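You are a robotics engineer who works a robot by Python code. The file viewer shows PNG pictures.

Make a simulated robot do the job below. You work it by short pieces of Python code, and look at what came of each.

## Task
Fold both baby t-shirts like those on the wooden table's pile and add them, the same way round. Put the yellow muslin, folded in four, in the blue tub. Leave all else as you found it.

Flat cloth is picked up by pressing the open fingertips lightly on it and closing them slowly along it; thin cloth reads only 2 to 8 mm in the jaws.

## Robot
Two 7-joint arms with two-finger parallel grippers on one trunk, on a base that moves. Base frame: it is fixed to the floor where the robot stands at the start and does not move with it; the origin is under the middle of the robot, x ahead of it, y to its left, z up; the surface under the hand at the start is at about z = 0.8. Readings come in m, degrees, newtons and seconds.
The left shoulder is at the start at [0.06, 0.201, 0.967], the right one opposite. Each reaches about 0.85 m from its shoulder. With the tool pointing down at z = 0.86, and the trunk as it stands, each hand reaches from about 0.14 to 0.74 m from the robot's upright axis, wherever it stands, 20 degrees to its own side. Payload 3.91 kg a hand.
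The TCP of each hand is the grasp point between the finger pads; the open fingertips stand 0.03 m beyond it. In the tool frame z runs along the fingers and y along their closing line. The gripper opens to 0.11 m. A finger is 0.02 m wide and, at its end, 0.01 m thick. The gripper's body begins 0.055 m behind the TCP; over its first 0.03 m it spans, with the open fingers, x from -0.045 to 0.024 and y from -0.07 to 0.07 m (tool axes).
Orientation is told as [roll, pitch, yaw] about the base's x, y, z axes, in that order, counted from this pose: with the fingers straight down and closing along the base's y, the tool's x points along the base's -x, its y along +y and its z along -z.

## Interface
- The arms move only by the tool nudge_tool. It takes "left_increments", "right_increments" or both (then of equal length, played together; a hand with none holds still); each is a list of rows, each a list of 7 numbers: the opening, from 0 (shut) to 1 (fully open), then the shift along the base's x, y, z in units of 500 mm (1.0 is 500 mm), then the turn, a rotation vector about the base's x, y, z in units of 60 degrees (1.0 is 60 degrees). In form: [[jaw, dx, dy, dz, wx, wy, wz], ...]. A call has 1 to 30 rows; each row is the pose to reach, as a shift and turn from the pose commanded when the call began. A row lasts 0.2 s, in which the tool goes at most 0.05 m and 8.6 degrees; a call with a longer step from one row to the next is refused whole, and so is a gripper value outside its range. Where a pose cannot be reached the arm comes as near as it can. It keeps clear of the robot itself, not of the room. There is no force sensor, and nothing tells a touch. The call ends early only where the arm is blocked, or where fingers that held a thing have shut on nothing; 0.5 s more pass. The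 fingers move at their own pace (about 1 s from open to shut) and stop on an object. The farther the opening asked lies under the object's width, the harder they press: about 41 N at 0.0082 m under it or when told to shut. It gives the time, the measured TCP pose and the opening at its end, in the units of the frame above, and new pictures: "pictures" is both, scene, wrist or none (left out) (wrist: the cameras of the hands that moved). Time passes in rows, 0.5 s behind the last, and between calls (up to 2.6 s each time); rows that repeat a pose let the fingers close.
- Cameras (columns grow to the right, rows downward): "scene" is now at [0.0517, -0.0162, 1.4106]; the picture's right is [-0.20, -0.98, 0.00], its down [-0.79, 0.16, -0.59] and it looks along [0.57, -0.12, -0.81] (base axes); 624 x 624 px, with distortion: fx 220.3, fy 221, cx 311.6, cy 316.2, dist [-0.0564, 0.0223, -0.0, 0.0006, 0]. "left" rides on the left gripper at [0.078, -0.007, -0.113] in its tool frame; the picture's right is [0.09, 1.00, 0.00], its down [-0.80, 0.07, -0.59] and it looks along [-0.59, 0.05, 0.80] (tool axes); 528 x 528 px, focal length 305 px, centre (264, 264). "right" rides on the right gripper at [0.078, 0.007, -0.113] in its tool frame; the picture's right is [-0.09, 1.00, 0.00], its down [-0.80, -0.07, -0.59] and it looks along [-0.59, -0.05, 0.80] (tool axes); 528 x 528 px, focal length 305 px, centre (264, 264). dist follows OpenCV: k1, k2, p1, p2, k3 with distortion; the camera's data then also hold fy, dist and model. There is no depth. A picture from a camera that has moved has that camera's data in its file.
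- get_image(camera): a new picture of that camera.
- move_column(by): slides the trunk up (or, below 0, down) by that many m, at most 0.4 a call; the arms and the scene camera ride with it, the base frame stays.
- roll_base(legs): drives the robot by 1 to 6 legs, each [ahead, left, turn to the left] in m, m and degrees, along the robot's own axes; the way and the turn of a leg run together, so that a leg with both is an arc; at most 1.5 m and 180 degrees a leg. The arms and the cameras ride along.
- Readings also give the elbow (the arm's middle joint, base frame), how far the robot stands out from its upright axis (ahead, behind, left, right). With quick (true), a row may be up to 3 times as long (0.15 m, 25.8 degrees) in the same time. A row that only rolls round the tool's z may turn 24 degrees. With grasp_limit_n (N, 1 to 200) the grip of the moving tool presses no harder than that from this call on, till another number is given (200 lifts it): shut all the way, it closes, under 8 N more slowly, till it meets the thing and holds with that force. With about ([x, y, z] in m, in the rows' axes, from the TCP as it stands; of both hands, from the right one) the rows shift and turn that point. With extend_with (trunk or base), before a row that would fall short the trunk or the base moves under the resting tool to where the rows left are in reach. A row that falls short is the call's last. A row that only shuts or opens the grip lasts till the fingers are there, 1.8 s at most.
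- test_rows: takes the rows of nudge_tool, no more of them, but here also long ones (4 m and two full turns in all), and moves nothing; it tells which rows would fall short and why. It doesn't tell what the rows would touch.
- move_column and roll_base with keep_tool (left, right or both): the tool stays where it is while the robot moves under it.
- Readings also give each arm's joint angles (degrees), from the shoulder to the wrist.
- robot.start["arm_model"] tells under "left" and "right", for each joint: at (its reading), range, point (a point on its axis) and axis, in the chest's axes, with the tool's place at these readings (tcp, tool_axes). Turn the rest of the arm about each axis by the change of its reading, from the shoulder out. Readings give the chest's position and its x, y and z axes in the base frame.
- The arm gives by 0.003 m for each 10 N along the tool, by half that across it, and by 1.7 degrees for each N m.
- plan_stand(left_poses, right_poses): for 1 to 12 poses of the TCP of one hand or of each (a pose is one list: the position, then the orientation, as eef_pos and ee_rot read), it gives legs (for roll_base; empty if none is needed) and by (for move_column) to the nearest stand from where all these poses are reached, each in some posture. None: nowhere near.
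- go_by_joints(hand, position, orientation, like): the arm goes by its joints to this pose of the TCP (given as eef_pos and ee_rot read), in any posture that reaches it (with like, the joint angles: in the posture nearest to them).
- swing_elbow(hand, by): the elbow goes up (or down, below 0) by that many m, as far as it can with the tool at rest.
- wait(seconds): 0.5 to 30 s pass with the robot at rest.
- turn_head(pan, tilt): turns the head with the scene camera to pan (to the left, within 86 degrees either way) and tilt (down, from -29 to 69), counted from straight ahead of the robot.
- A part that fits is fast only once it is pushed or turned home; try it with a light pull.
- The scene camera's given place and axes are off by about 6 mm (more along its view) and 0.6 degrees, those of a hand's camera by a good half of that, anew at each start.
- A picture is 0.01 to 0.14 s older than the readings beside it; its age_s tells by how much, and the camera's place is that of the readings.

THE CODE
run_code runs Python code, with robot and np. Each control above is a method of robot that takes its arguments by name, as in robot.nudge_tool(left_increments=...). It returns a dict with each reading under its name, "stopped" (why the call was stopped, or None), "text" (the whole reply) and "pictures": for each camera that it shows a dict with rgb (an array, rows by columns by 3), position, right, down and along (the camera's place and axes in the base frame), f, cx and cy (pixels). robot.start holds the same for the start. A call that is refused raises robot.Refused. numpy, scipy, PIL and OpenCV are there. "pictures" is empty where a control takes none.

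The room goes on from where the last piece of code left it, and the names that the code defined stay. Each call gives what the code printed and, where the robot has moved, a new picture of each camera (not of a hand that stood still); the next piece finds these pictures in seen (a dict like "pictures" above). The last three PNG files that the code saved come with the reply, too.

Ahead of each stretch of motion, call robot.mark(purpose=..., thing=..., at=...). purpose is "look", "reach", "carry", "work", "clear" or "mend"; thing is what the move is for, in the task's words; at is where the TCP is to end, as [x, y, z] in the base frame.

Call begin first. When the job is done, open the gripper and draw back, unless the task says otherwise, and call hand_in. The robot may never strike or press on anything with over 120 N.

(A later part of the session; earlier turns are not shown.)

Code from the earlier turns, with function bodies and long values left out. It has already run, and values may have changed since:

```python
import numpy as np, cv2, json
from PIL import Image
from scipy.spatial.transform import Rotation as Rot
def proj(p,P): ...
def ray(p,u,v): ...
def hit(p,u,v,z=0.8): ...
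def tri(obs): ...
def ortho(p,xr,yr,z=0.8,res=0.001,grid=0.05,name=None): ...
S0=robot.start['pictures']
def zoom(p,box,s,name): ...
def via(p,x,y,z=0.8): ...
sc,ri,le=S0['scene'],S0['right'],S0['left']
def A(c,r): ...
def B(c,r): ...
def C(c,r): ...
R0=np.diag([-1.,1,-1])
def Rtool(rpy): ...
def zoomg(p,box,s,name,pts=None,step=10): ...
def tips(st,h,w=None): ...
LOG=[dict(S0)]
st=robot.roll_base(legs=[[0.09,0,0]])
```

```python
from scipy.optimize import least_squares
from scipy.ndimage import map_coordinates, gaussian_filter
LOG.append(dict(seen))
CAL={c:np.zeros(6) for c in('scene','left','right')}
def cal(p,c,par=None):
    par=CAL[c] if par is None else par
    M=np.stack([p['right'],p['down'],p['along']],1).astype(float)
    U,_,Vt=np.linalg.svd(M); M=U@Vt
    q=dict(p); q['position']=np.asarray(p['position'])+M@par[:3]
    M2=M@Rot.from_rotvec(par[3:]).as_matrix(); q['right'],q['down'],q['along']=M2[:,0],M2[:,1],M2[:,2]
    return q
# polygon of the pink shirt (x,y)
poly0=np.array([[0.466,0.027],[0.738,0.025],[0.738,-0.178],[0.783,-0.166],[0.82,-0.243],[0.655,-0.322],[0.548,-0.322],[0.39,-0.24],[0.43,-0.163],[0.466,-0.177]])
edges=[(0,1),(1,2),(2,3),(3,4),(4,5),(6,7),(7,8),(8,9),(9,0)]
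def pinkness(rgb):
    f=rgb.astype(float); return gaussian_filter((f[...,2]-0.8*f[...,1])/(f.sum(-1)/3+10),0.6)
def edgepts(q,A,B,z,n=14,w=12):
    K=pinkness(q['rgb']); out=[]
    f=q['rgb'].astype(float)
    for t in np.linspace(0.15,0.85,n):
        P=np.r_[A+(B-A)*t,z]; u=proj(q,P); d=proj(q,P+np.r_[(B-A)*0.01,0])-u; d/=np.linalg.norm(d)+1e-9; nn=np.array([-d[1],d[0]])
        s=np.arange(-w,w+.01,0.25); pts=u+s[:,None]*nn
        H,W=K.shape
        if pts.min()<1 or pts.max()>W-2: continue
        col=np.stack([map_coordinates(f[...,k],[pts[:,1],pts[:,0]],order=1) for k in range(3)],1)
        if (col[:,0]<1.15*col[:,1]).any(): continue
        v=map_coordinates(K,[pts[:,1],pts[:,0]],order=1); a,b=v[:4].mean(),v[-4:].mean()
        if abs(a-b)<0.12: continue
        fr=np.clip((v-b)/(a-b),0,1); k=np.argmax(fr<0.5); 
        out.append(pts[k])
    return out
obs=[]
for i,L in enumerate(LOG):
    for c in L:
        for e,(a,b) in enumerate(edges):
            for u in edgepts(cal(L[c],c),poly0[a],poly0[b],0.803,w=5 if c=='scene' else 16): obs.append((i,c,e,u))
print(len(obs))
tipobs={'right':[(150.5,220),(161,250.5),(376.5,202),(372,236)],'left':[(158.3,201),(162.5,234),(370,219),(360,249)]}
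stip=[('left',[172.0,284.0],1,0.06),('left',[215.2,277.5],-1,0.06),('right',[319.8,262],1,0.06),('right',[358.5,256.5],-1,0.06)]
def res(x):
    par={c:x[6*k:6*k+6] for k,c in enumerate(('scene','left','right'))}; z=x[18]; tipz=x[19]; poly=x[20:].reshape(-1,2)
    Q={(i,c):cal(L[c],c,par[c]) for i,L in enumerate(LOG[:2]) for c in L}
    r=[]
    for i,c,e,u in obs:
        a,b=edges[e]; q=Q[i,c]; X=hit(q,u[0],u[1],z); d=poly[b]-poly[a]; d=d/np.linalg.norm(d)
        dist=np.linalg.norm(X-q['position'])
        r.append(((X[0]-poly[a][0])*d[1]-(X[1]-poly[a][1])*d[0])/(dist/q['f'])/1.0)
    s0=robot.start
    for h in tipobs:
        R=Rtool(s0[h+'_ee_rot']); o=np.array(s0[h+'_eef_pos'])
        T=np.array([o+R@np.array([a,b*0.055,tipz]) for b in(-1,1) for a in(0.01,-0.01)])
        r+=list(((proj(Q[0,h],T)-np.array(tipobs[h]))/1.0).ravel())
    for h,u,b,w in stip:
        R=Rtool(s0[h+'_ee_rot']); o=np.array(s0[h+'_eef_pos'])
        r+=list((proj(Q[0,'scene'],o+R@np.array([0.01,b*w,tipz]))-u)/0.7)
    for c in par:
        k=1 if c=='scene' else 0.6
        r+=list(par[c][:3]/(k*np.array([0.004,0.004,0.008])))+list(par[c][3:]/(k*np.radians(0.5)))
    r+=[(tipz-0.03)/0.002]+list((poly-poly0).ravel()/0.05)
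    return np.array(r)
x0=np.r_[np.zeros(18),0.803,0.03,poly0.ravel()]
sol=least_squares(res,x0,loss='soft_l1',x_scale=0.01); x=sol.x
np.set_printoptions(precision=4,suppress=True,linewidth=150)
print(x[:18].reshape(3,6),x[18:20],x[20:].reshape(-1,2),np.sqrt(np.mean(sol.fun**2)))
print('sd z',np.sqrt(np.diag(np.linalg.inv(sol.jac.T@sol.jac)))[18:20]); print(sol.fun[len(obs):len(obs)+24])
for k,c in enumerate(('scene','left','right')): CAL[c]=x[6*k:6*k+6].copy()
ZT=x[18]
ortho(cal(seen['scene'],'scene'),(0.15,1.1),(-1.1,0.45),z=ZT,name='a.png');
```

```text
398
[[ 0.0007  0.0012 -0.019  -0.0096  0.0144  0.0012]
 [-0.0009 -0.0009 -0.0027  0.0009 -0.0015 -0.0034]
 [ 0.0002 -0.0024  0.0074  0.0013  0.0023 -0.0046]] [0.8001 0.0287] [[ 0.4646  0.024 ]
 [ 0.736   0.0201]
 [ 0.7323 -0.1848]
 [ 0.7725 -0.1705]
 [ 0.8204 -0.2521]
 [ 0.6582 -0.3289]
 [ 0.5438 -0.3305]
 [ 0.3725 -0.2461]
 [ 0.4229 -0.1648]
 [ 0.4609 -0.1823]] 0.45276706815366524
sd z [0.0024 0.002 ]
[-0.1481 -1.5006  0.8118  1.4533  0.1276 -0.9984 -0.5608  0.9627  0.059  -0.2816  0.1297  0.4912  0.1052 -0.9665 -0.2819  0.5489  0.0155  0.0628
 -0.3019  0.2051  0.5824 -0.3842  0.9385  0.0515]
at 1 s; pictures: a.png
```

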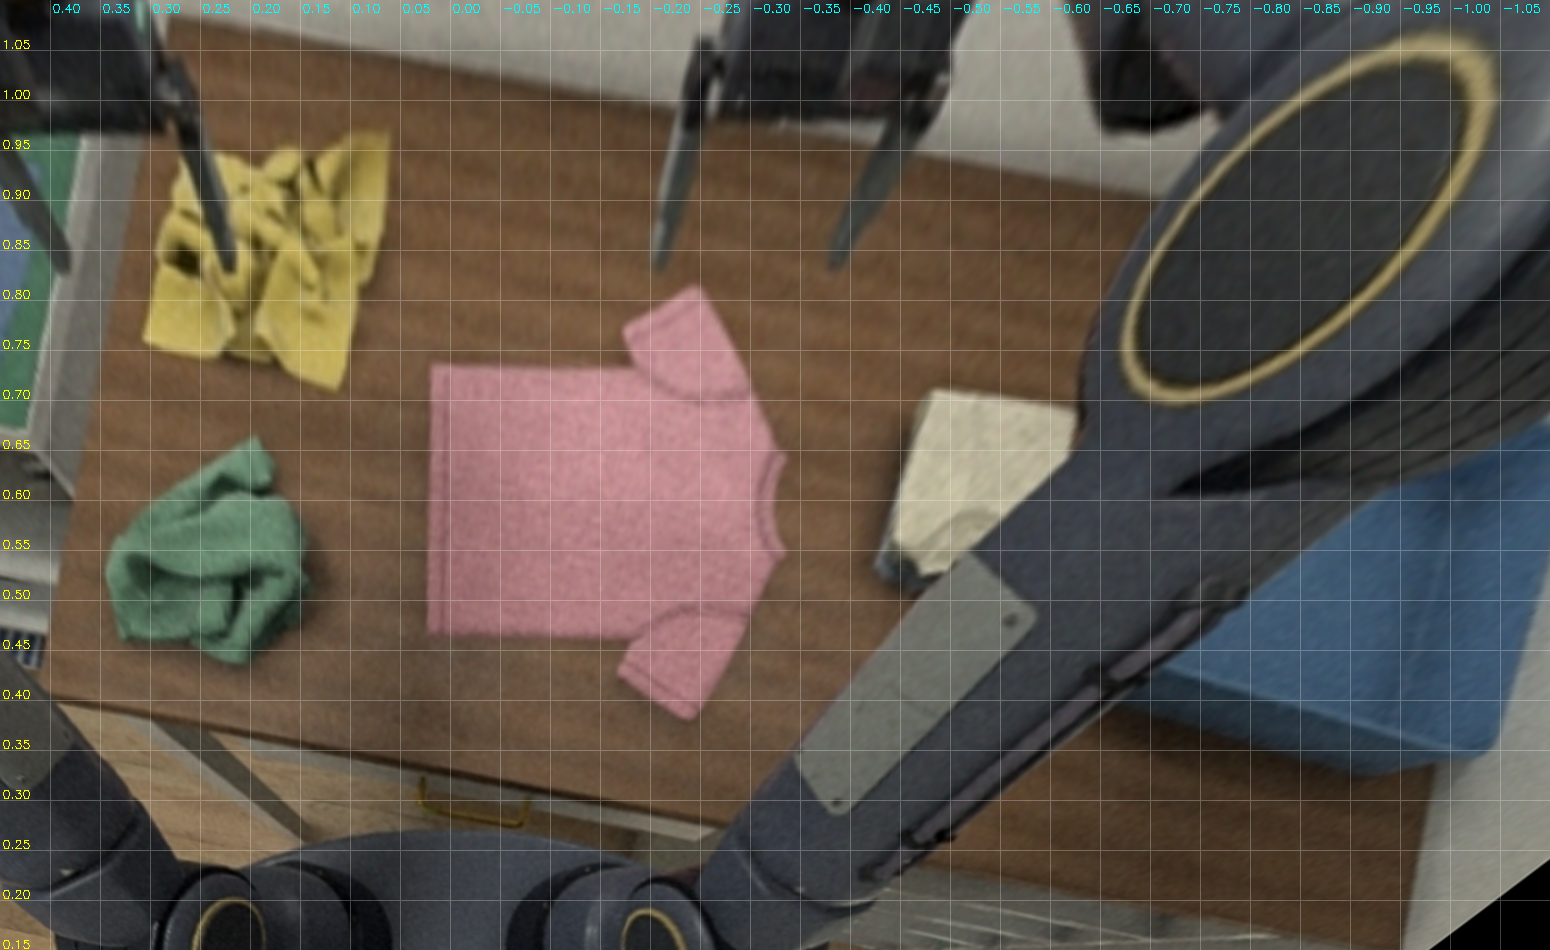

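```python
s0,s1=cal(LOG[0]['scene'],'scene'),cal(LOG[1]['scene'],'scene')
for a,b in [((41,59),(9,60)),((106,85),(88,92)),((558,83),(601,88)),((253,66),(255,73)),((395,67),(415,74))]:
    print(tri([(s0,*a),(s1,*b)]))
from scipy.spatial.transform import Slerp, RotationSpline
from scipy.interpolate import PchipInterpolator, CubicSpline
def RR(yaw=0,tilt=0,tdir=0):
    """tool down, yawed; then fingers tipped by tilt towards horizontal direction tdir (deg)"""
    ax=np.array([np.sin(np.radians(tdir)),-np.cos(np.radians(tdir)),0])
    return Rot.from_rotvec(ax*np.radians(tilt))*Rot.from_euler('z',yaw,degrees=True)
TIP=0.029
def zax(R): return R.apply([0,0,-1.])
def tcp_from_tip(P,R): return np.asarray(P,float)-TIP*zax(R)
CMD={}
def sync(st,hands=('left','right')):
    for h in hands:
        CMD[h]=dict(p=np.array(st[h+'_eef_pos']),R=Rot.from_euler('xyz',st[h+'_ee_rot'],degrees=True),w=CMD[h]['w'] if h in CMD else 0.11)
sync(st)
def rows_of(h,poses):
    c=CMD[h]; out=[]
    for p,R,w in poses:
        out.append([float(np.clip(w/0.11,0,1))]+list((np.asarray(p)-c['p'])/0.5)+list((R*c['R'].inv()).as_rotvec()/np.radians(60)))
    return [[float(v) for v in r] for r in out]
def path(h,keys,n,ease=True,start=None):
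    """keys: (t in 0..1, pos, R, width); smooth path from the commanded pose; n rows"""
    c=CMD[h] if start is None else dict(zip('pRw',start))
    ts=[0]+[k[0] for k in keys]; P=np.array([c['p']]+[k[1] for k in keys],float); W=[c['w']]+[k[3] for k in keys]
    Rs=[c['R']]+[k[2] for k in keys]
    s=np.arange(1,n+1)/n
    if ease: s=0.6*s+0.4*(0.5-0.5*np.cos(np.pi*s))
    s=np.clip(s,0,1)
    Pi=PchipInterpolator(ts,P)(s); Wi=np.interp(s,ts,W); Ri=Slerp(ts,Rot.concatenate(Rs))(s)
    return [(Pi[i],Ri[i],Wi[i]) for i in range(n)]
def steps(h,poses):
    c=CMD[h]; P=np.array([c['p']]+[q[0] for q in poses]); Rs=[c['R']]+[q[1] for q in poses]
    return round(float(np.linalg.norm(np.diff(P,axis=0),axis=1).max()),4), round(max(np.degrees((Rs[i+1]*Rs[i].inv()).magnitude()) for i in range(len(poses))),2)
def kw(L,R):
    k={}
    if L: k['left_increments']=rows_of('left',L)
    if R: k['right_increments']=rows_of('right',R)
    return k
def test(L=None,R=None):
    for h,q in(('left',L),('right',R)):
        if q: print(h,'max step',steps(h,q))
    print(robot.test_rows(**kw(L,R))['text'])
def go(L=None,R=None,verbose=True,**extra):
    global st
    st=robot.nudge_tool(**kw(L,R),**extra)
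    for h,q in(('left',L),('right',R)):
        if q:
            CMD[h]=dict(p=np.array(q[-1][0],float),R=q[-1][1],w=q[-1][2])
            if verbose: print(h,'pos',st[h+'_eef_pos'],'err mm',np.round((np.array(st[h+'_eef_pos'])-CMD[h]['p'])*1000,1),'rot',st[h+'_ee_rot'],'w',st[h+'_gripper_width'],'q',st[h+'_joint angles'])
    if st['stopped']: print('STOPPED',st['stopped']); print(st['text'])
    return st
L=path('left',[(1,[0.712,0.008,0.845],RR(-90),0.04)],14)
R=path('right',[(1,[0.778,-0.228,0.845],RR(90),0.04)],14)
test(L,R)
R=path('right',[(1,[0.765,-0.228,0.83],RR(90),0.04)],14)
test(None,R)
```

```text
(array([0.8446, 0.3867, 1.3495]), [array([-1. , -1.2]), array([1.3, 1.4])])
(array([0.8185, 0.2871, 1.3265]), [array([-0.5, -0.7]), array([0.6, 0.7])])
(array([ 0.6218, -0.7105,  1.3316]), [array([-0.2,  0.2]), array([ 0.2, -0.2])])
(array([ 0.7235, -0.0382,  1.3639]), [array([-0.1,  0. ]), array([ 0.1, -0. ])])
(array([ 0.6924, -0.3404,  1.3622]), [array([-0.1,  0.2]), array([ 0.1, -0.2])])
left max step (0.0236, np.float64(7.85))
right max step (0.0206, np.float64(7.88))
every row is in reach
right max step (0.021, np.float64(7.88))
every row is in reach
at 1 s; pictures: scene
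```

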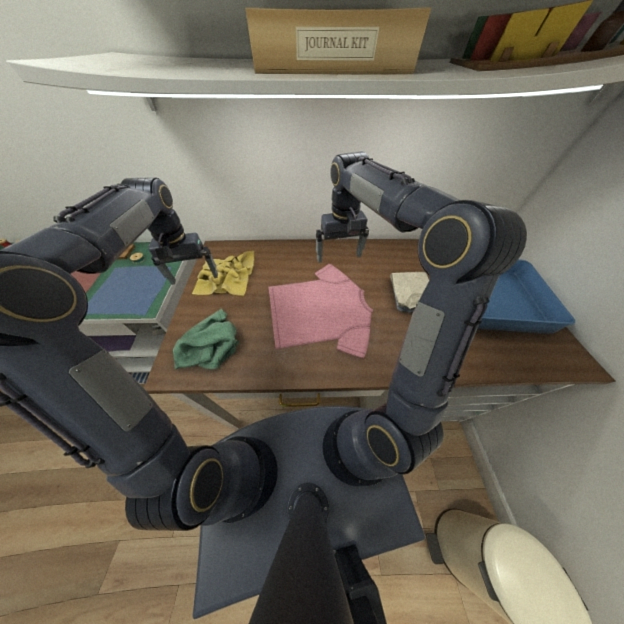

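```python
robot.mark(purpose="reach",thing="pink baby t-shirt",at=[0.770,-0.228,0.845])
L=path('left',[(0.8,[0.70,0.015,0.875],RR(-82),0.046),(1,[0.703,0.006,0.845],RR(-90),0.044)],15)
R=path('right',[(0.8,[0.762,-0.226,0.875],RR(82),0.046),(1,[0.770,-0.228,0.845],RR(90),0.044)],15)
print(steps('left',L),steps('right',R))
go(L,R); print(st['chest position'])
```

```text
(0.0269, np.float64(8.38)) (0.0212, np.float64(8.41))
left pos [0.7016, 0.0058, 0.8456] err mm [-1.4 -0.2  0.6] rot [0.0, -0.1, -89.9] w 0.045 q [-15.4, 64.7, 13.8, 51.4, -32.0, 75.3, -56.3]
right pos [0.7689, -0.2286, 0.8462] err mm [-1.1 -0.6  1.2] rot [0.0, 0.0, 89.9] w 0.045 q [1.3, 65.2, 6.6, 34.6, -26.4, 81.7, -84.4]
[0.0951, -0.0006, 0.9668]
at 6 s; pictures: scene, right, left
```

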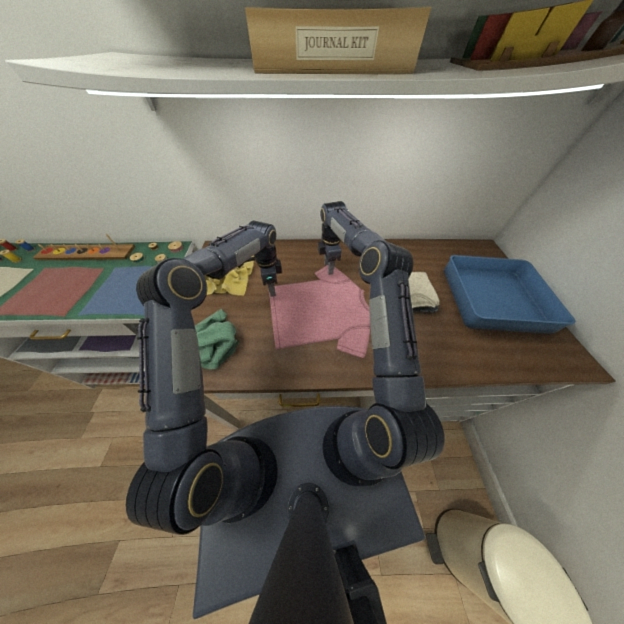

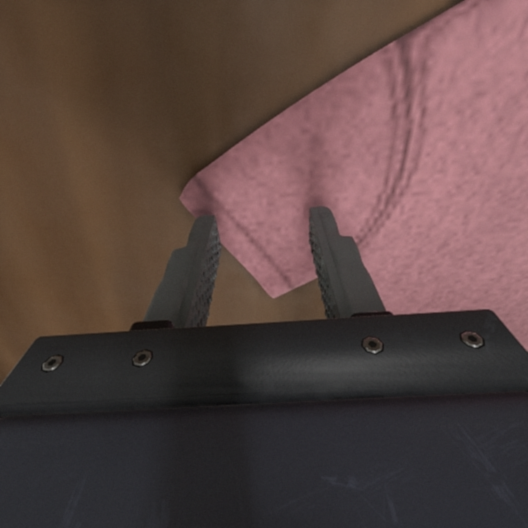

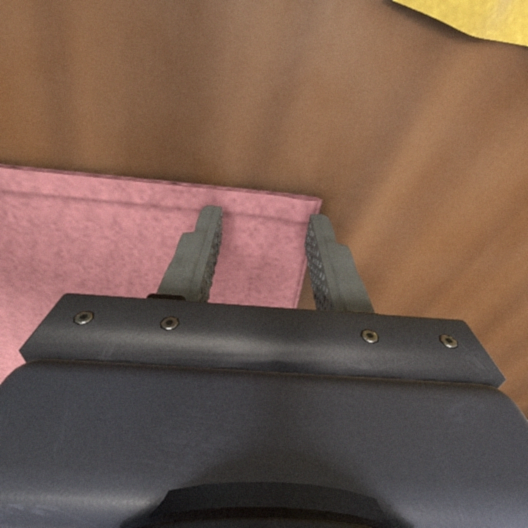

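```python
LOG.append(dict(seen))
poly0=x[20:].reshape(-1,2).copy()
for c in ('left','right'):
    for e,(a,b) in enumerate(edges):
        for u in edgepts(cal(LOG[2][c],c),poly0[a],poly0[b],0.801,n=30,w=16): obs.append((2,c,e,u))
print(len(obs))
import inspect
def res2(x):
    par={c:x[6*k:6*k+6] for k,c in enumerate(('scene','left','right'))}; z=x[18]; tipz=x[19]; poly=x[20:].reshape(-1,2)
    Q={(i,c):cal(L[c],c,par[c]) for i,L in enumerate(LOG) for c in L}
    r=[]
    for i,c,e,u in obs:
        a,b=edges[e]; q=Q[i,c]; X=hit(q,u[0],u[1],z); d=poly[b]-poly[a]; d=d/np.linalg.norm(d)
        dist=np.linalg.norm(X-q['position'])
        r.append(((X[0]-poly[a][0])*d[1]-(X[1]-poly[a][1])*d[0])/np.hypot(dist/q['f'],0.001))
    s0=robot.start
    for h in tipobs:
        R=Rtool(s0[h+'_ee_rot']); o=np.array(s0[h+'_eef_pos'])
        T=np.array([o+R@np.array([a,b*0.055,tipz]) for b in(-1,1) for a in(0.01,-0.01)])
        r+=list(((proj(Q[0,h],T)-np.array(tipobs[h]))/1.0).ravel())
    for h,u,b,w in stip:
        R=Rtool(s0[h+'_ee_rot']); o=np.array(s0[h+'_eef_pos'])
        r+=list((proj(Q[0,'scene'],o+R@np.array([0.01,b*w,tipz]))-u)/0.7)
    for c in par:
        k=1 if c=='scene' else 0.6
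        r+=list(par[c][:3]/(k*np.array([0.004,0.004,0.008])))+list(par[c][3:]/(k*np.radians(0.5)))
    r+=[(tipz-0.03)/0.002]+list((poly-poly0).ravel()/0.05)
    return np.array(r)
sol=least_squares(res2,x,loss='soft_l1',x_scale=0.01); x=sol.x
print(x[:18].reshape(3,6),x[18:20],x[20:].reshape(-1,2),np.sqrt(np.mean(sol.fun**2)))
print('sd z',np.sqrt(np.diag(np.linalg.inv(sol.jac.T@sol.jac)))[18:20])
for k,c in enumerate(('scene','left','right')): CAL[c]=x[6*k:6*k+6].copy()
def O(c,xr,yr,name=None,z=0.802,res=0.0005,grid=0.02,src=None):
    return ortho(cal((src or seen)[c],c),xr,yr,z=z,res=res,grid=grid,name=name)
O('right',(0.66,0.86),(-0.34,-0.12),'a.png',res=0.0003); O('left',(0.6,0.8),(-0.08,0.12),'b.png',res=0.0003);
```

```text
488
[[ 0.0014  0.0011 -0.018  -0.0097  0.0121  0.002 ]
 [-0.0005 -0.0007 -0.0027  0.0023 -0.0037 -0.0037]
 [-0.0011 -0.0023  0.0075  0.0046  0.0096  0.0001]] [0.8028 0.0289] [[ 0.4636  0.025 ]
 [ 0.7343  0.0211]
 [ 0.7292 -0.1855]
 [ 0.768  -0.1677]
 [ 0.8167 -0.2486]
 [ 0.657  -0.3263]
 [ 0.5447 -0.3287]
 [ 0.3717 -0.2441]
 [ 0.4218 -0.1634]
 [ 0.4599 -0.1807]] 0.4652897507287259
sd z [0.002  0.0019]
at 6 s; pictures: a.png, b.png
```

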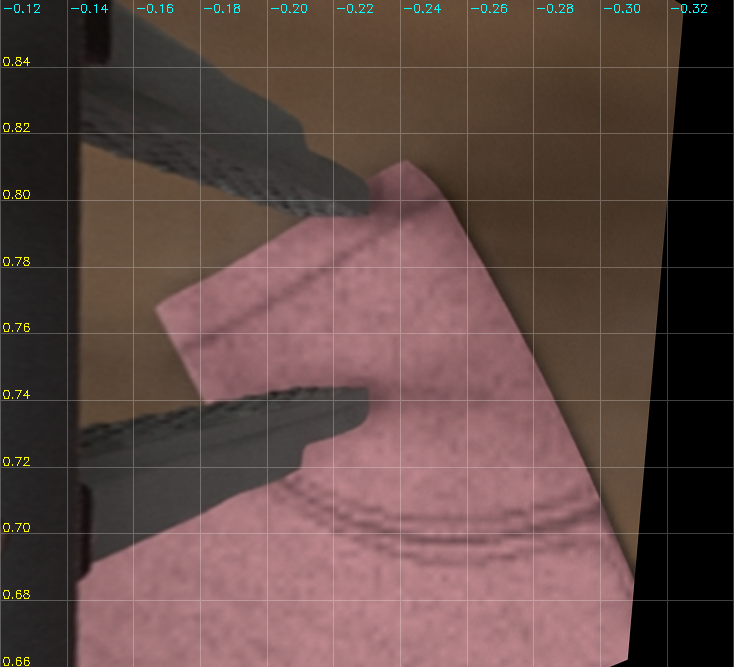

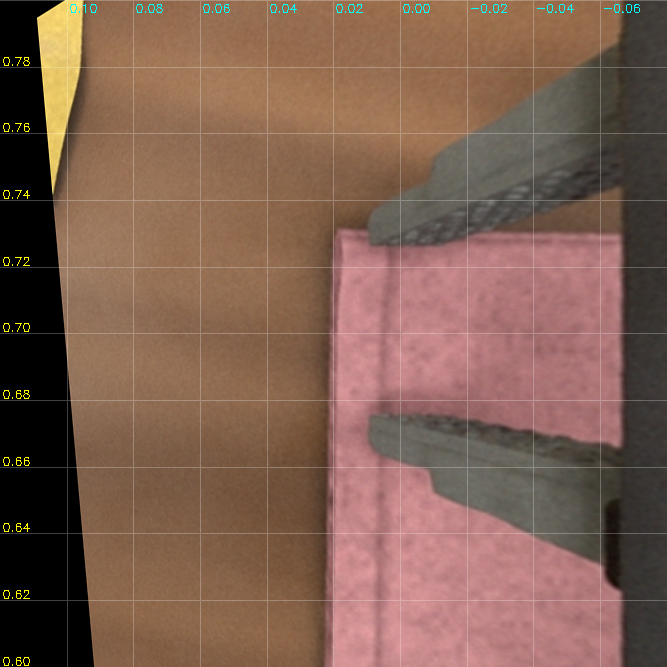

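```python
robot.mark(purpose="reach",thing="pink baby t-shirt",at=[0.772,-0.232,0.829])
L=path('left',[(1,[0.705,0.005,0.829],RR(-90),0.036)],4)
R=path('right',[(1,[0.774,-0.231,0.8285],RR(90),0.040)],4)
go(L,R);
```

```text
left pos [0.7036, 0.0051, 0.8324] err mm [-1.4  0.1  3.4] rot [-0.2, 0.0, -89.9] w 0.0352 q [-15.2, 66.2, 13.5, 50.7, -32.2, 74.4, -56.4]
right pos [0.7731, -0.2311, 0.8326] err mm [-0.9 -0.1  4.1] rot [0.0, -0.1, 89.9] w 0.0391 q [1.9, 67.2, 6.5, 32.8, -26.4, 81.2, -85.1]
at 7 s; pictures: scene, right, left
```

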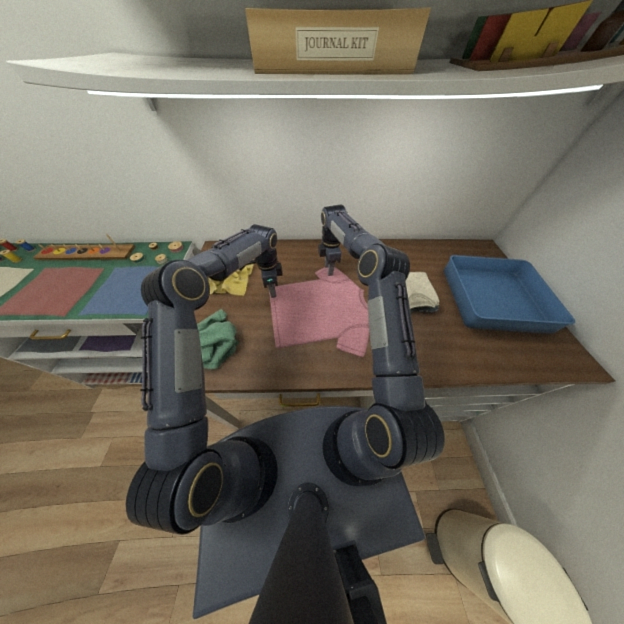

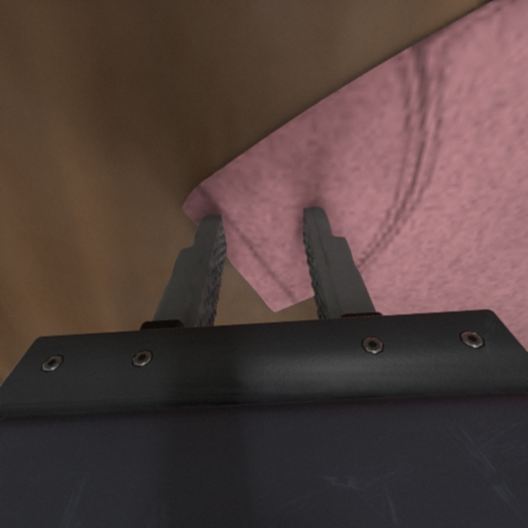

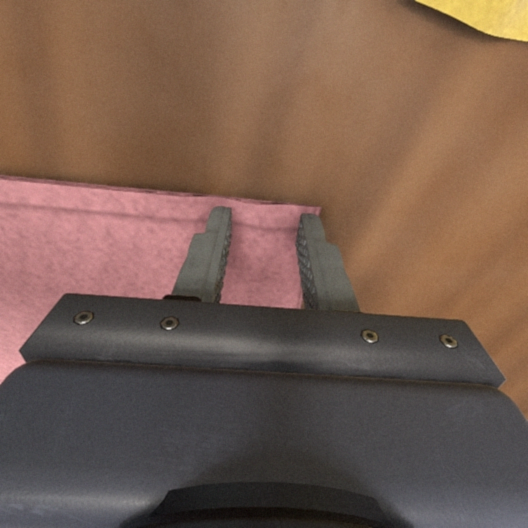

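```python
def closing(h,shift_dir,n=7,frac=0.5,wend=0.008,dz=0.0,hold=2):
    c=CMD[h]; w0=c['w']; out=[]; d=np.array(shift_dir,float)
    ws=list(np.linspace(w0,0,n+1)[1:])+[0]*hold
    prev=w0
    for w in ws:
        s=frac*(w0-max(prev,wend)); prev=w
        out.append((c['p']+d*s+[0,0,dz],c['R'],w))
    return out
robot.mark(purpose="work",thing="pink baby t-shirt",at=[0.758,-0.231,0.83])
go(closing('left',[-1,0,0],n=8,dz=0.001),closing('right',[-1,0,0],n=8,dz=0.001));
```

```text
left pos [0.6902, 0.0051, 0.8327] err mm [-0.8  0.1  2.7] rot [0.2, 0.0, -89.8] w 0.0036 q [-15.2, 63.6, 13.4, 56.2, -32.3, 71.8, -54.5]
right pos [0.7571, -0.2308, 0.8328] err mm [-0.9  0.2  3.3] rot [-0.3, -0.3, 89.8] w 0.003 q [2.4, 62.5, 6.5, 42.1, -26.3, 76.7, -83.0]
at 10 s; pictures: scene, right, left
```

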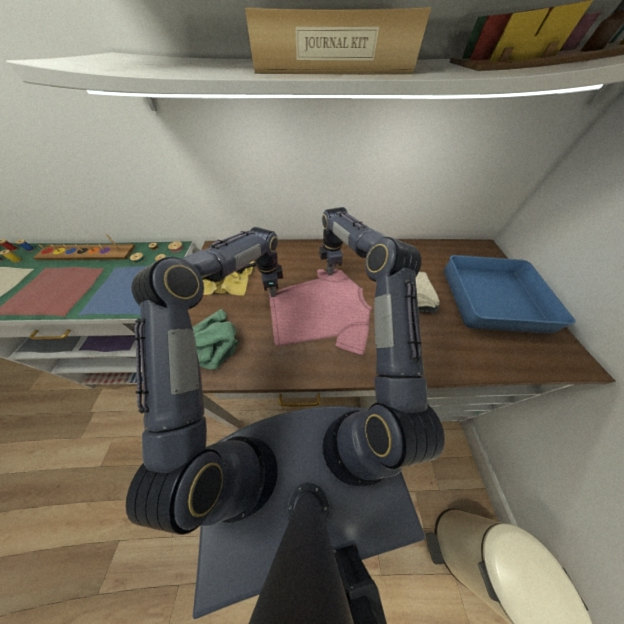

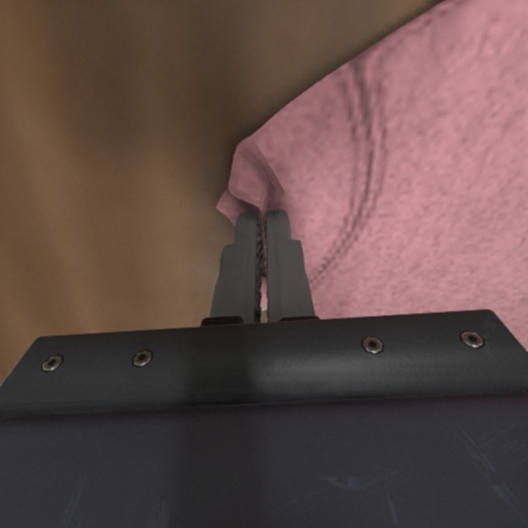

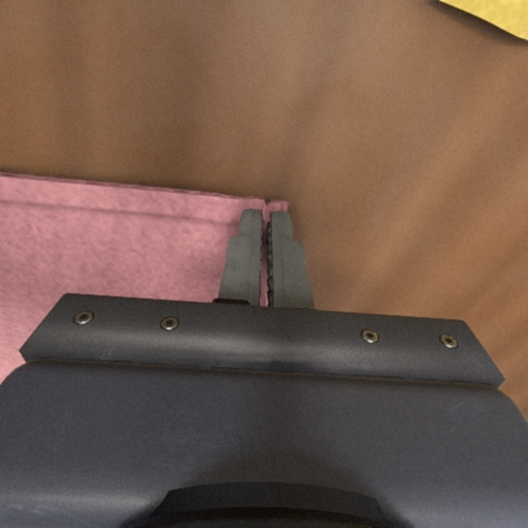

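```python
def Z(c,box,s,name,src=None): zoomg((src or seen)[c],box,s,name,step=20)
Z('left',(180,160,340,320),6,'a.png'); Z('right',(170,110,350,320),5,'b.png')
O('scene',(0.33,0.88),(-0.45,0.15),'c.png',res=0.0006,grid=0.05);
```

```text
at 10 s; pictures: a.png, b.png, c.png
```

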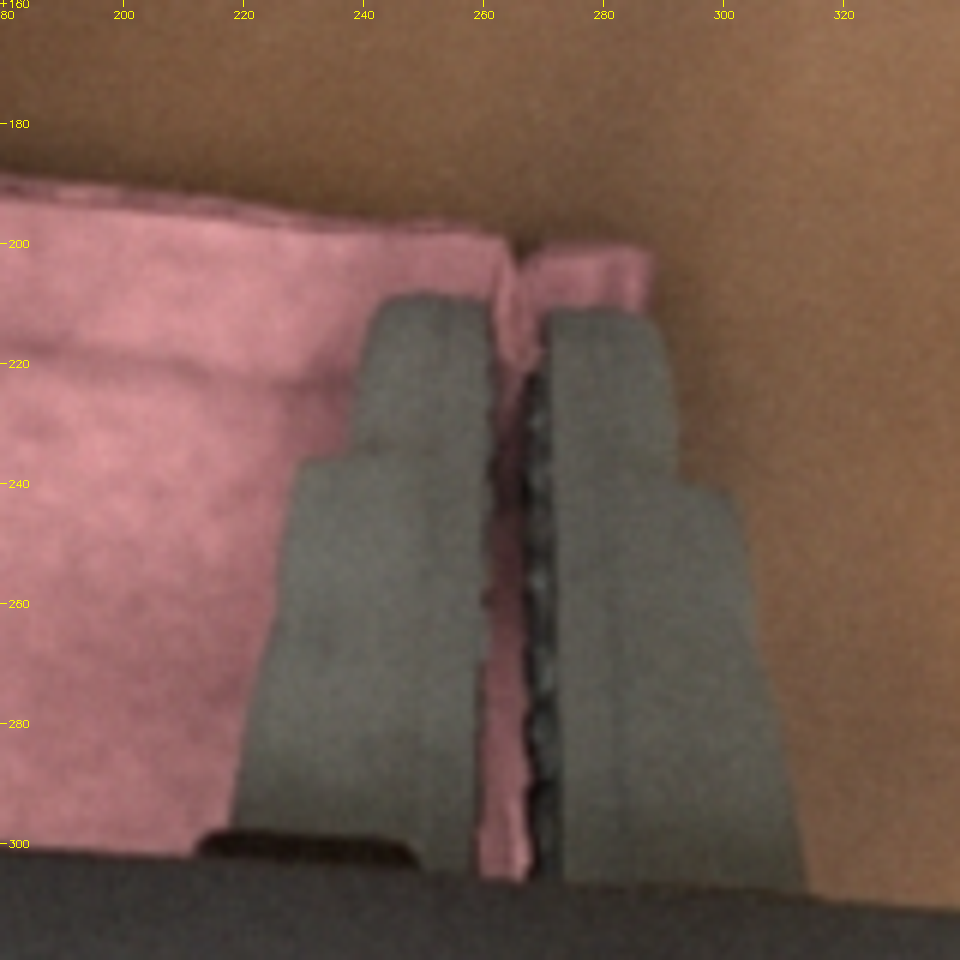

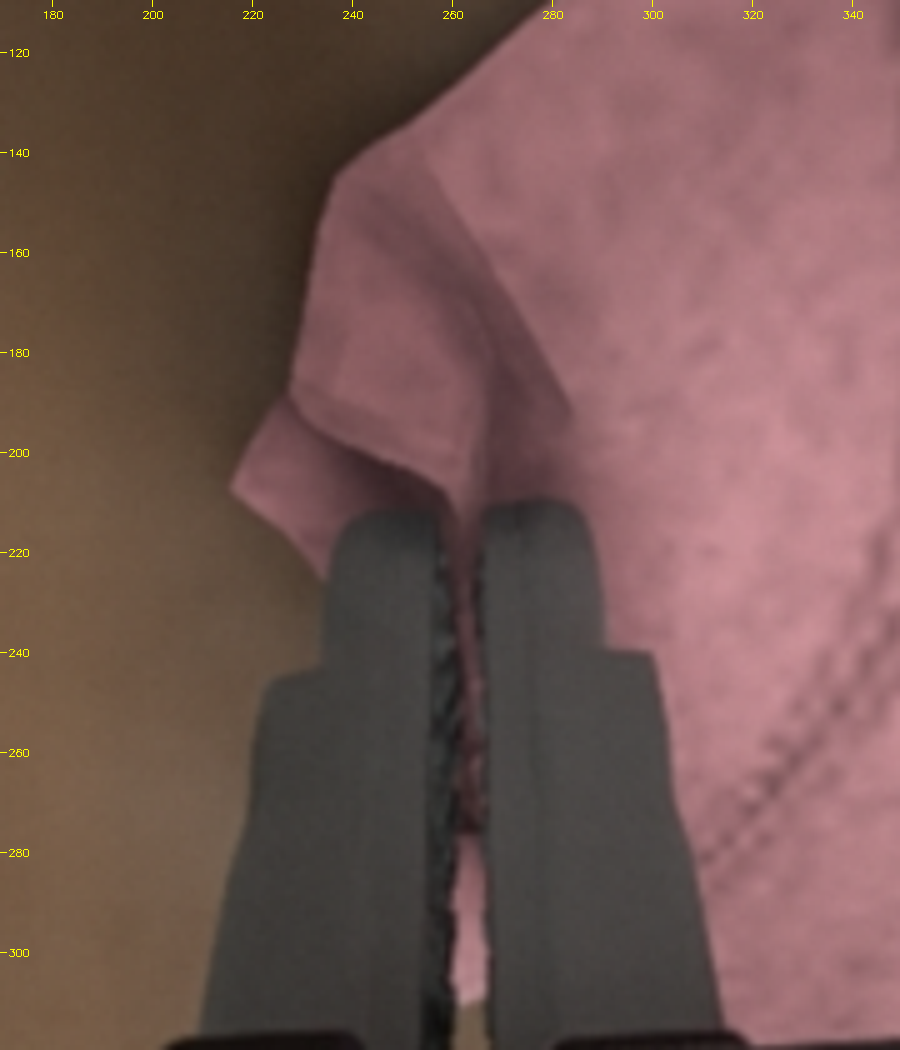

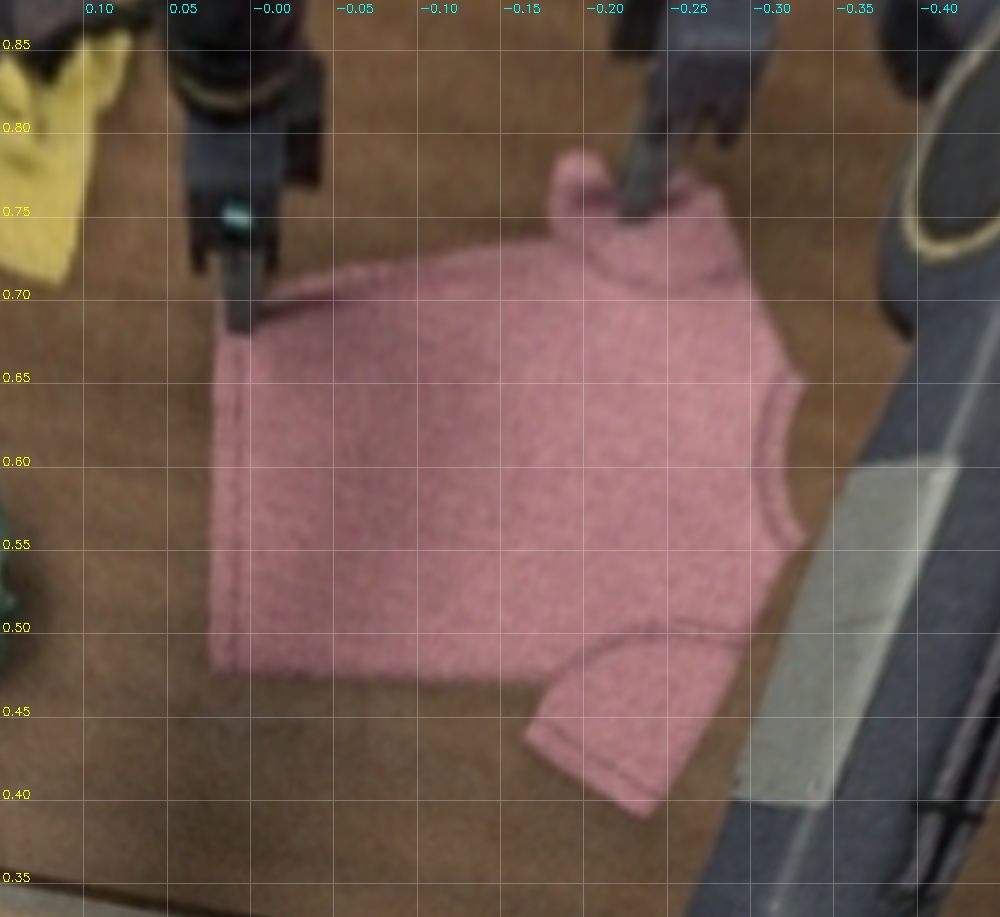

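```python
def tip_of(h): c=CMD[h]; return c['p']+TIP*zax(c['R'])
def arc(h,end,height,n,Rend,z0=None,w=0.0,R0=None):
    """tip goes on a half ellipse from where it is to end; hand turns evenly to Rend"""
    a=tip_of(h).copy(); 
    if z0 is not None: a[2]=z0
    end=np.array(end,float); sl=Slerp([0,1],Rot.concatenate([CMD[h]['R'],Rend])); out=[]
    for i in range(1,n+1):
        s=i/n; s=0.6*s+0.4*(0.5-0.5*np.cos(np.pi*s))
        f=0.7*(0.5-0.5*np.cos(np.pi*s))+0.3*s
        P=a+(end-a)*f; P[2]+=height*np.sin(np.pi*s)
        R=sl(min(s,1.0)); out.append((tcp_from_tip(P,R),R,w))
    return out
L=arc('left',[0.664,0.005,0.817],0.016,14,RR(-90,45,0),z0=0.804)
R=arc('right',[0.592,-0.228,0.818],0.062,14,RR(90,45,0),z0=0.804)
test(L,R)
robot.mark(purpose="work",thing="pink baby t-shirt",at=list(map(float,R[-1][0])))
go(L,R);
O('scene',(0.33,0.88),(-0.45,0.15),'c.png',res=0.0006,grid=0.05);
```

```text
left max step (0.0058, np.float64(3.93))
right max step (0.0222, np.float64(3.93))
every row is in reach
left pos [0.6417, 0.005, 0.8391] err mm [-1.8  0.   1.6] rot [44.8, -0.1, -90.1] w 0.0034 q [-49.5, 51.4, -27.4, 105.3, -99.9, 17.6, 34.7]
right pos [0.5699, -0.228, 0.8397] err mm [-1.6  0.   1.2] rot [-44.8, 0.1, 90.0] w 0.0029 q [-49.5, 45.8, -66.5, 130.4, -41.4, -30.6, -42.2]
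at 14 s; pictures: scene, right, left, c.png
```

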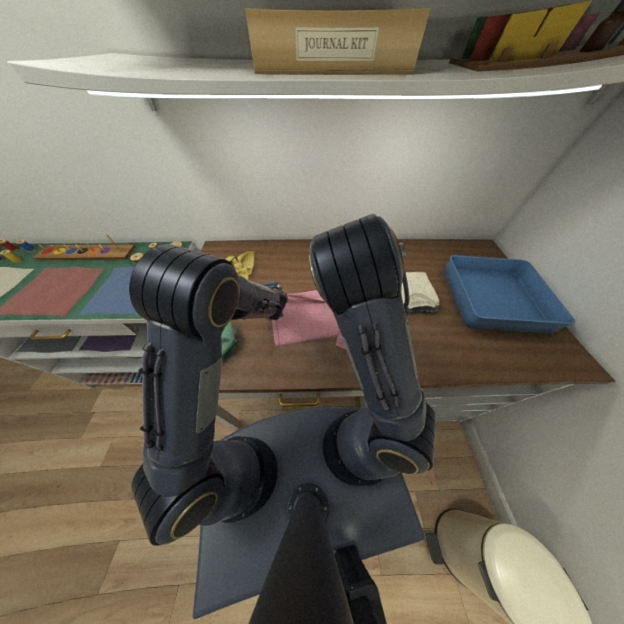

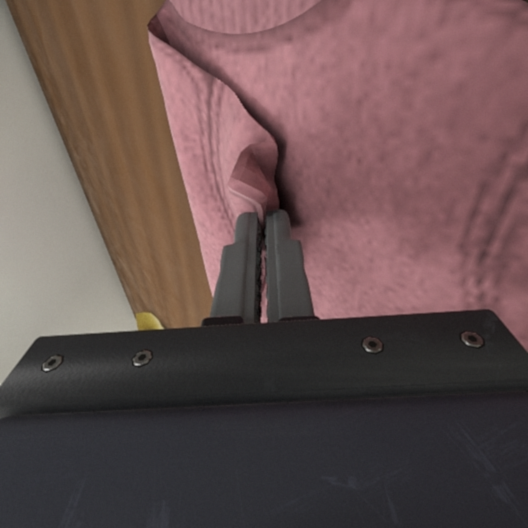

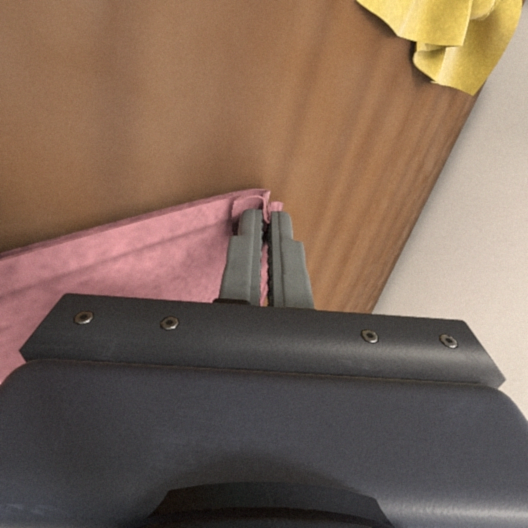

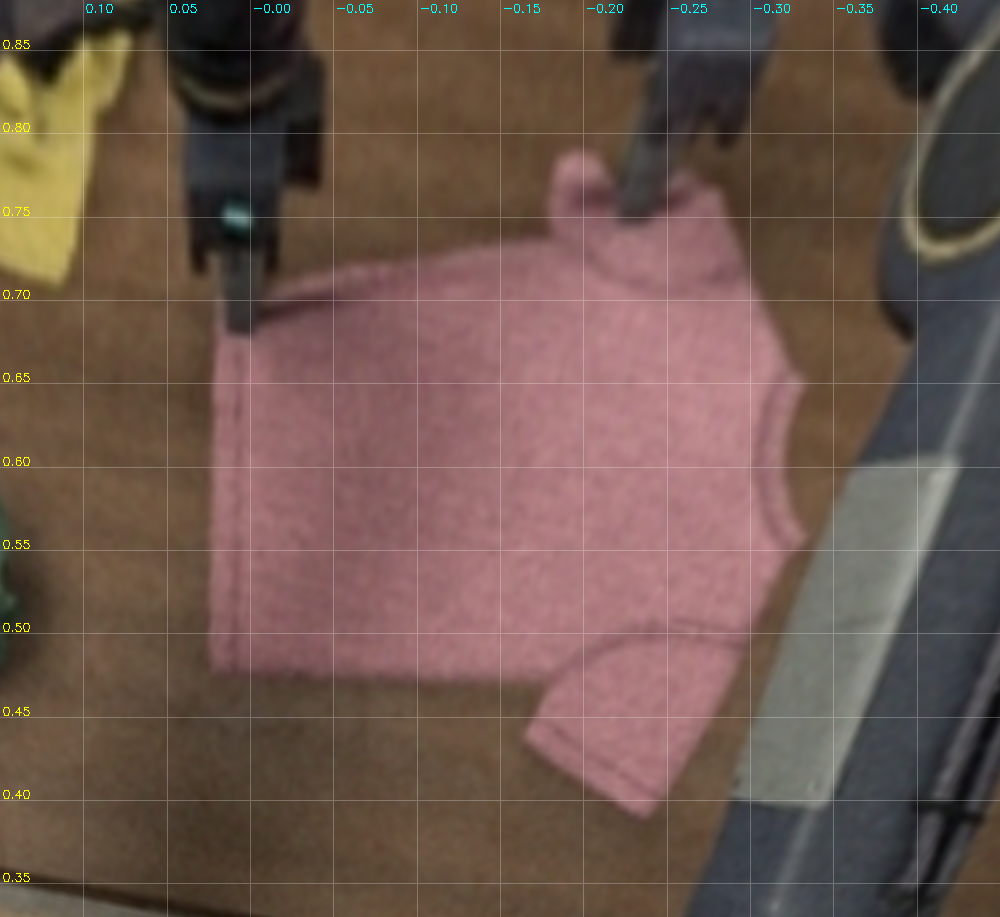

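```python
PIC={}
def snap(*cs):
    for c in cs or ('scene','left','right'):
        r=robot.get_image(camera=c); PIC[c]=r['pictures'][c]
    return PIC
def O(c,xr,yr,name=None,z=0.803,res=0.0005,grid=0.02,src=None):
    return ortho(cal((src or PIC)[c],c),xr,yr,z=z,res=res,grid=grid,name=name)
def Z(c,box,s,name,src=None): zoomg((src or PIC)[c],box,s,name,step=20)
snap()
Z('left',(180,160,340,320),6,'a.png'); O('right',(0.46,0.74),(-0.38,-0.1),'b.png',res=0.0003,z=0.806)
O('left',(0.5,0.74),(-0.12,0.08),'c.png',res=0.0003);
```

```text
at 14 s; pictures: a.png, b.png, c.png
```

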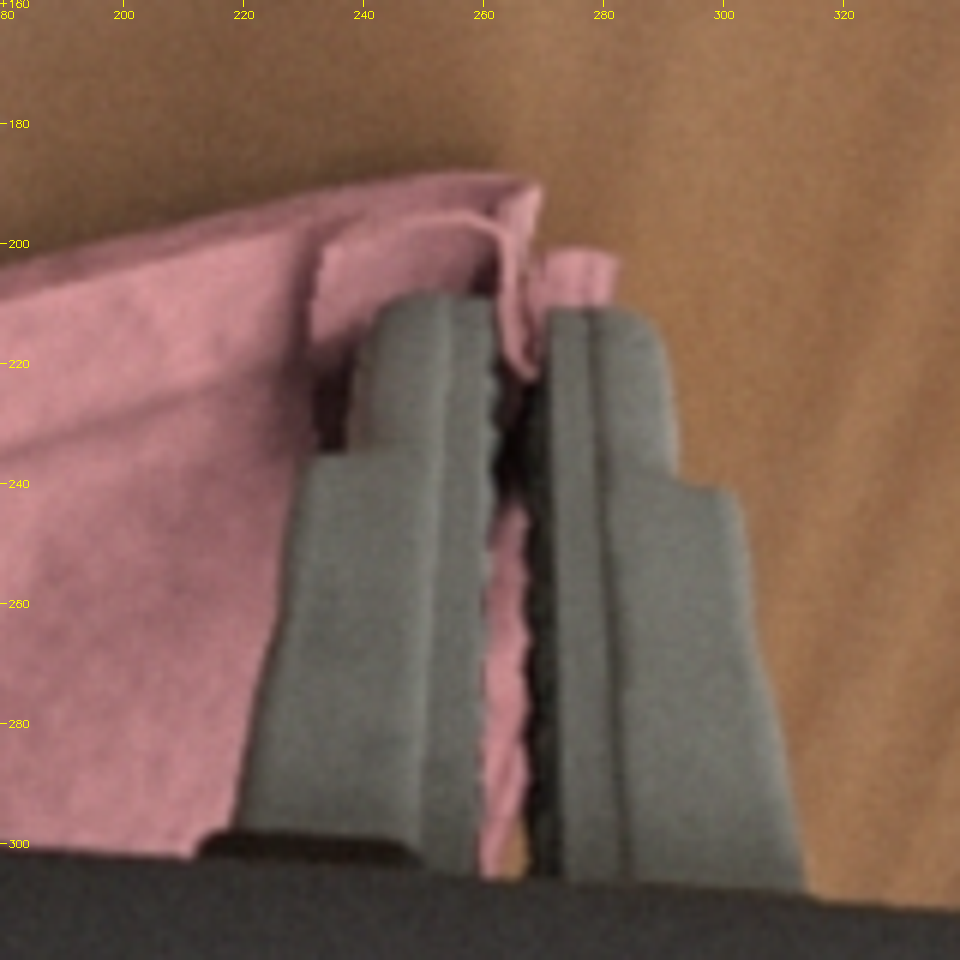

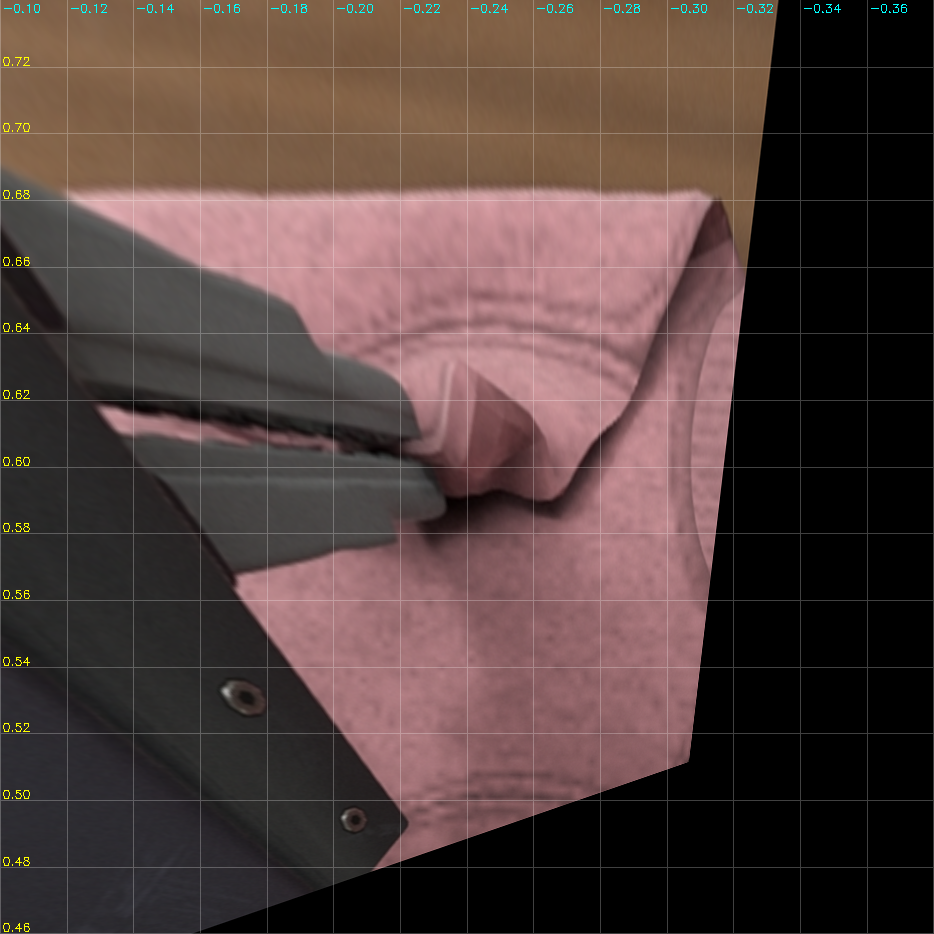

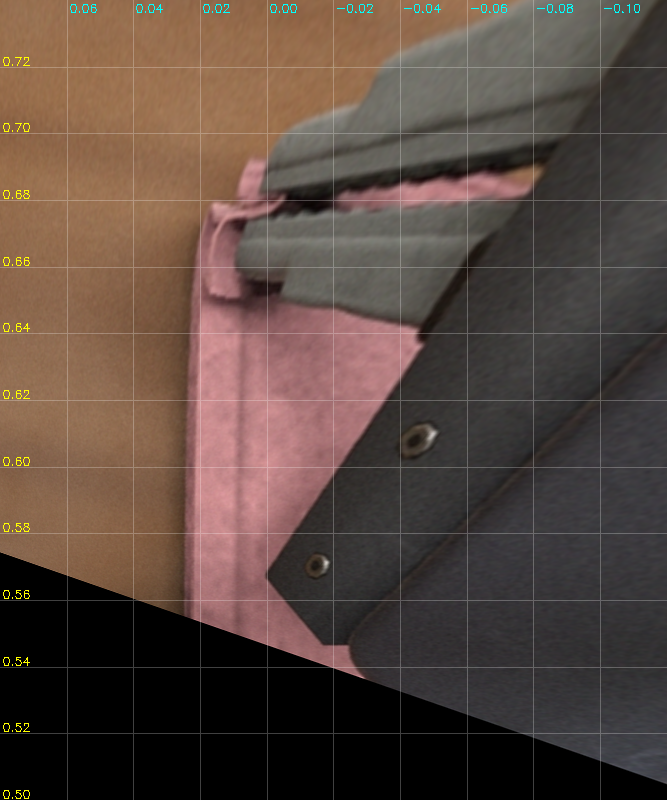

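```python
def release_rows(h,wopen=0.024,n=3):
    """open so that the lower finger stays where it is"""
    c=CMD[h]; y=c['R'].apply([0,1,0.]); 
    up=y if y[2]>0 else -y
    return [(c['p']+up*(wopen*i/n-0.004)/2,c['R'],wopen*i/n) for i in range(1,n+1)]
L=release_rows('left'); R=release_rows('right')
def tipkey(t,P,R,w): return (t,tcp_from_tip(P,R),R,w)
tl=L[-1][0]+TIP*zax(L[-1][1]); tr=R[-1][0]+TIP*zax(R[-1][1])
L+=path('left',[tipkey(0.35,tl+[-0.06,0,0.004],RR(-90,36,0),0.024),tipkey(0.7,[0.54,0.01,0.86],RR(-90,14,0),0.03),tipkey(1,[0.505,0.01,0.87],RR(-90),0.034)],13,start=L[-1])
R+=path('right',[tipkey(0.35,tr+[-0.06,0,0.008],RR(90,33,0),0.024),tipkey(0.7,[0.47,-0.226,0.86],RR(90,13,0),0.03),tipkey(1,[0.43,-0.226,0.87],RR(90),0.038)],13,start=R[-1])
test(L,R)
robot.mark(purpose="clear",thing="pink baby t-shirt",at=list(map(float,R[-1][0])))
go(L,R); snap()
O('scene',(0.33,0.88),(-0.45,0.15),'c.png',res=0.0006,grid=0.05);
```

```text
left max step (0.0219, np.float64(5.93))
right max step (0.0199, np.float64(5.39))
every row is in reach
left pos [0.5034, 0.0097, 0.9005] err mm [-1.6 -0.3  1.5] rot [-0.1, -0.2, -90.3] w 0.0334 q [-25.8, 34.5, 9.7, 99.2, -25.1, 60.9, -40.8]
right pos [0.4282, -0.2262, 0.9] err mm [-1.8 -0.2  1. ] rot [0.1, -0.1, 89.8] w 0.0378 q [-21.6, 6.2, -17.4, 123.4, -22.4, 54.4, -71.9]
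at 17 s; pictures: scene, right, left, c.png
```

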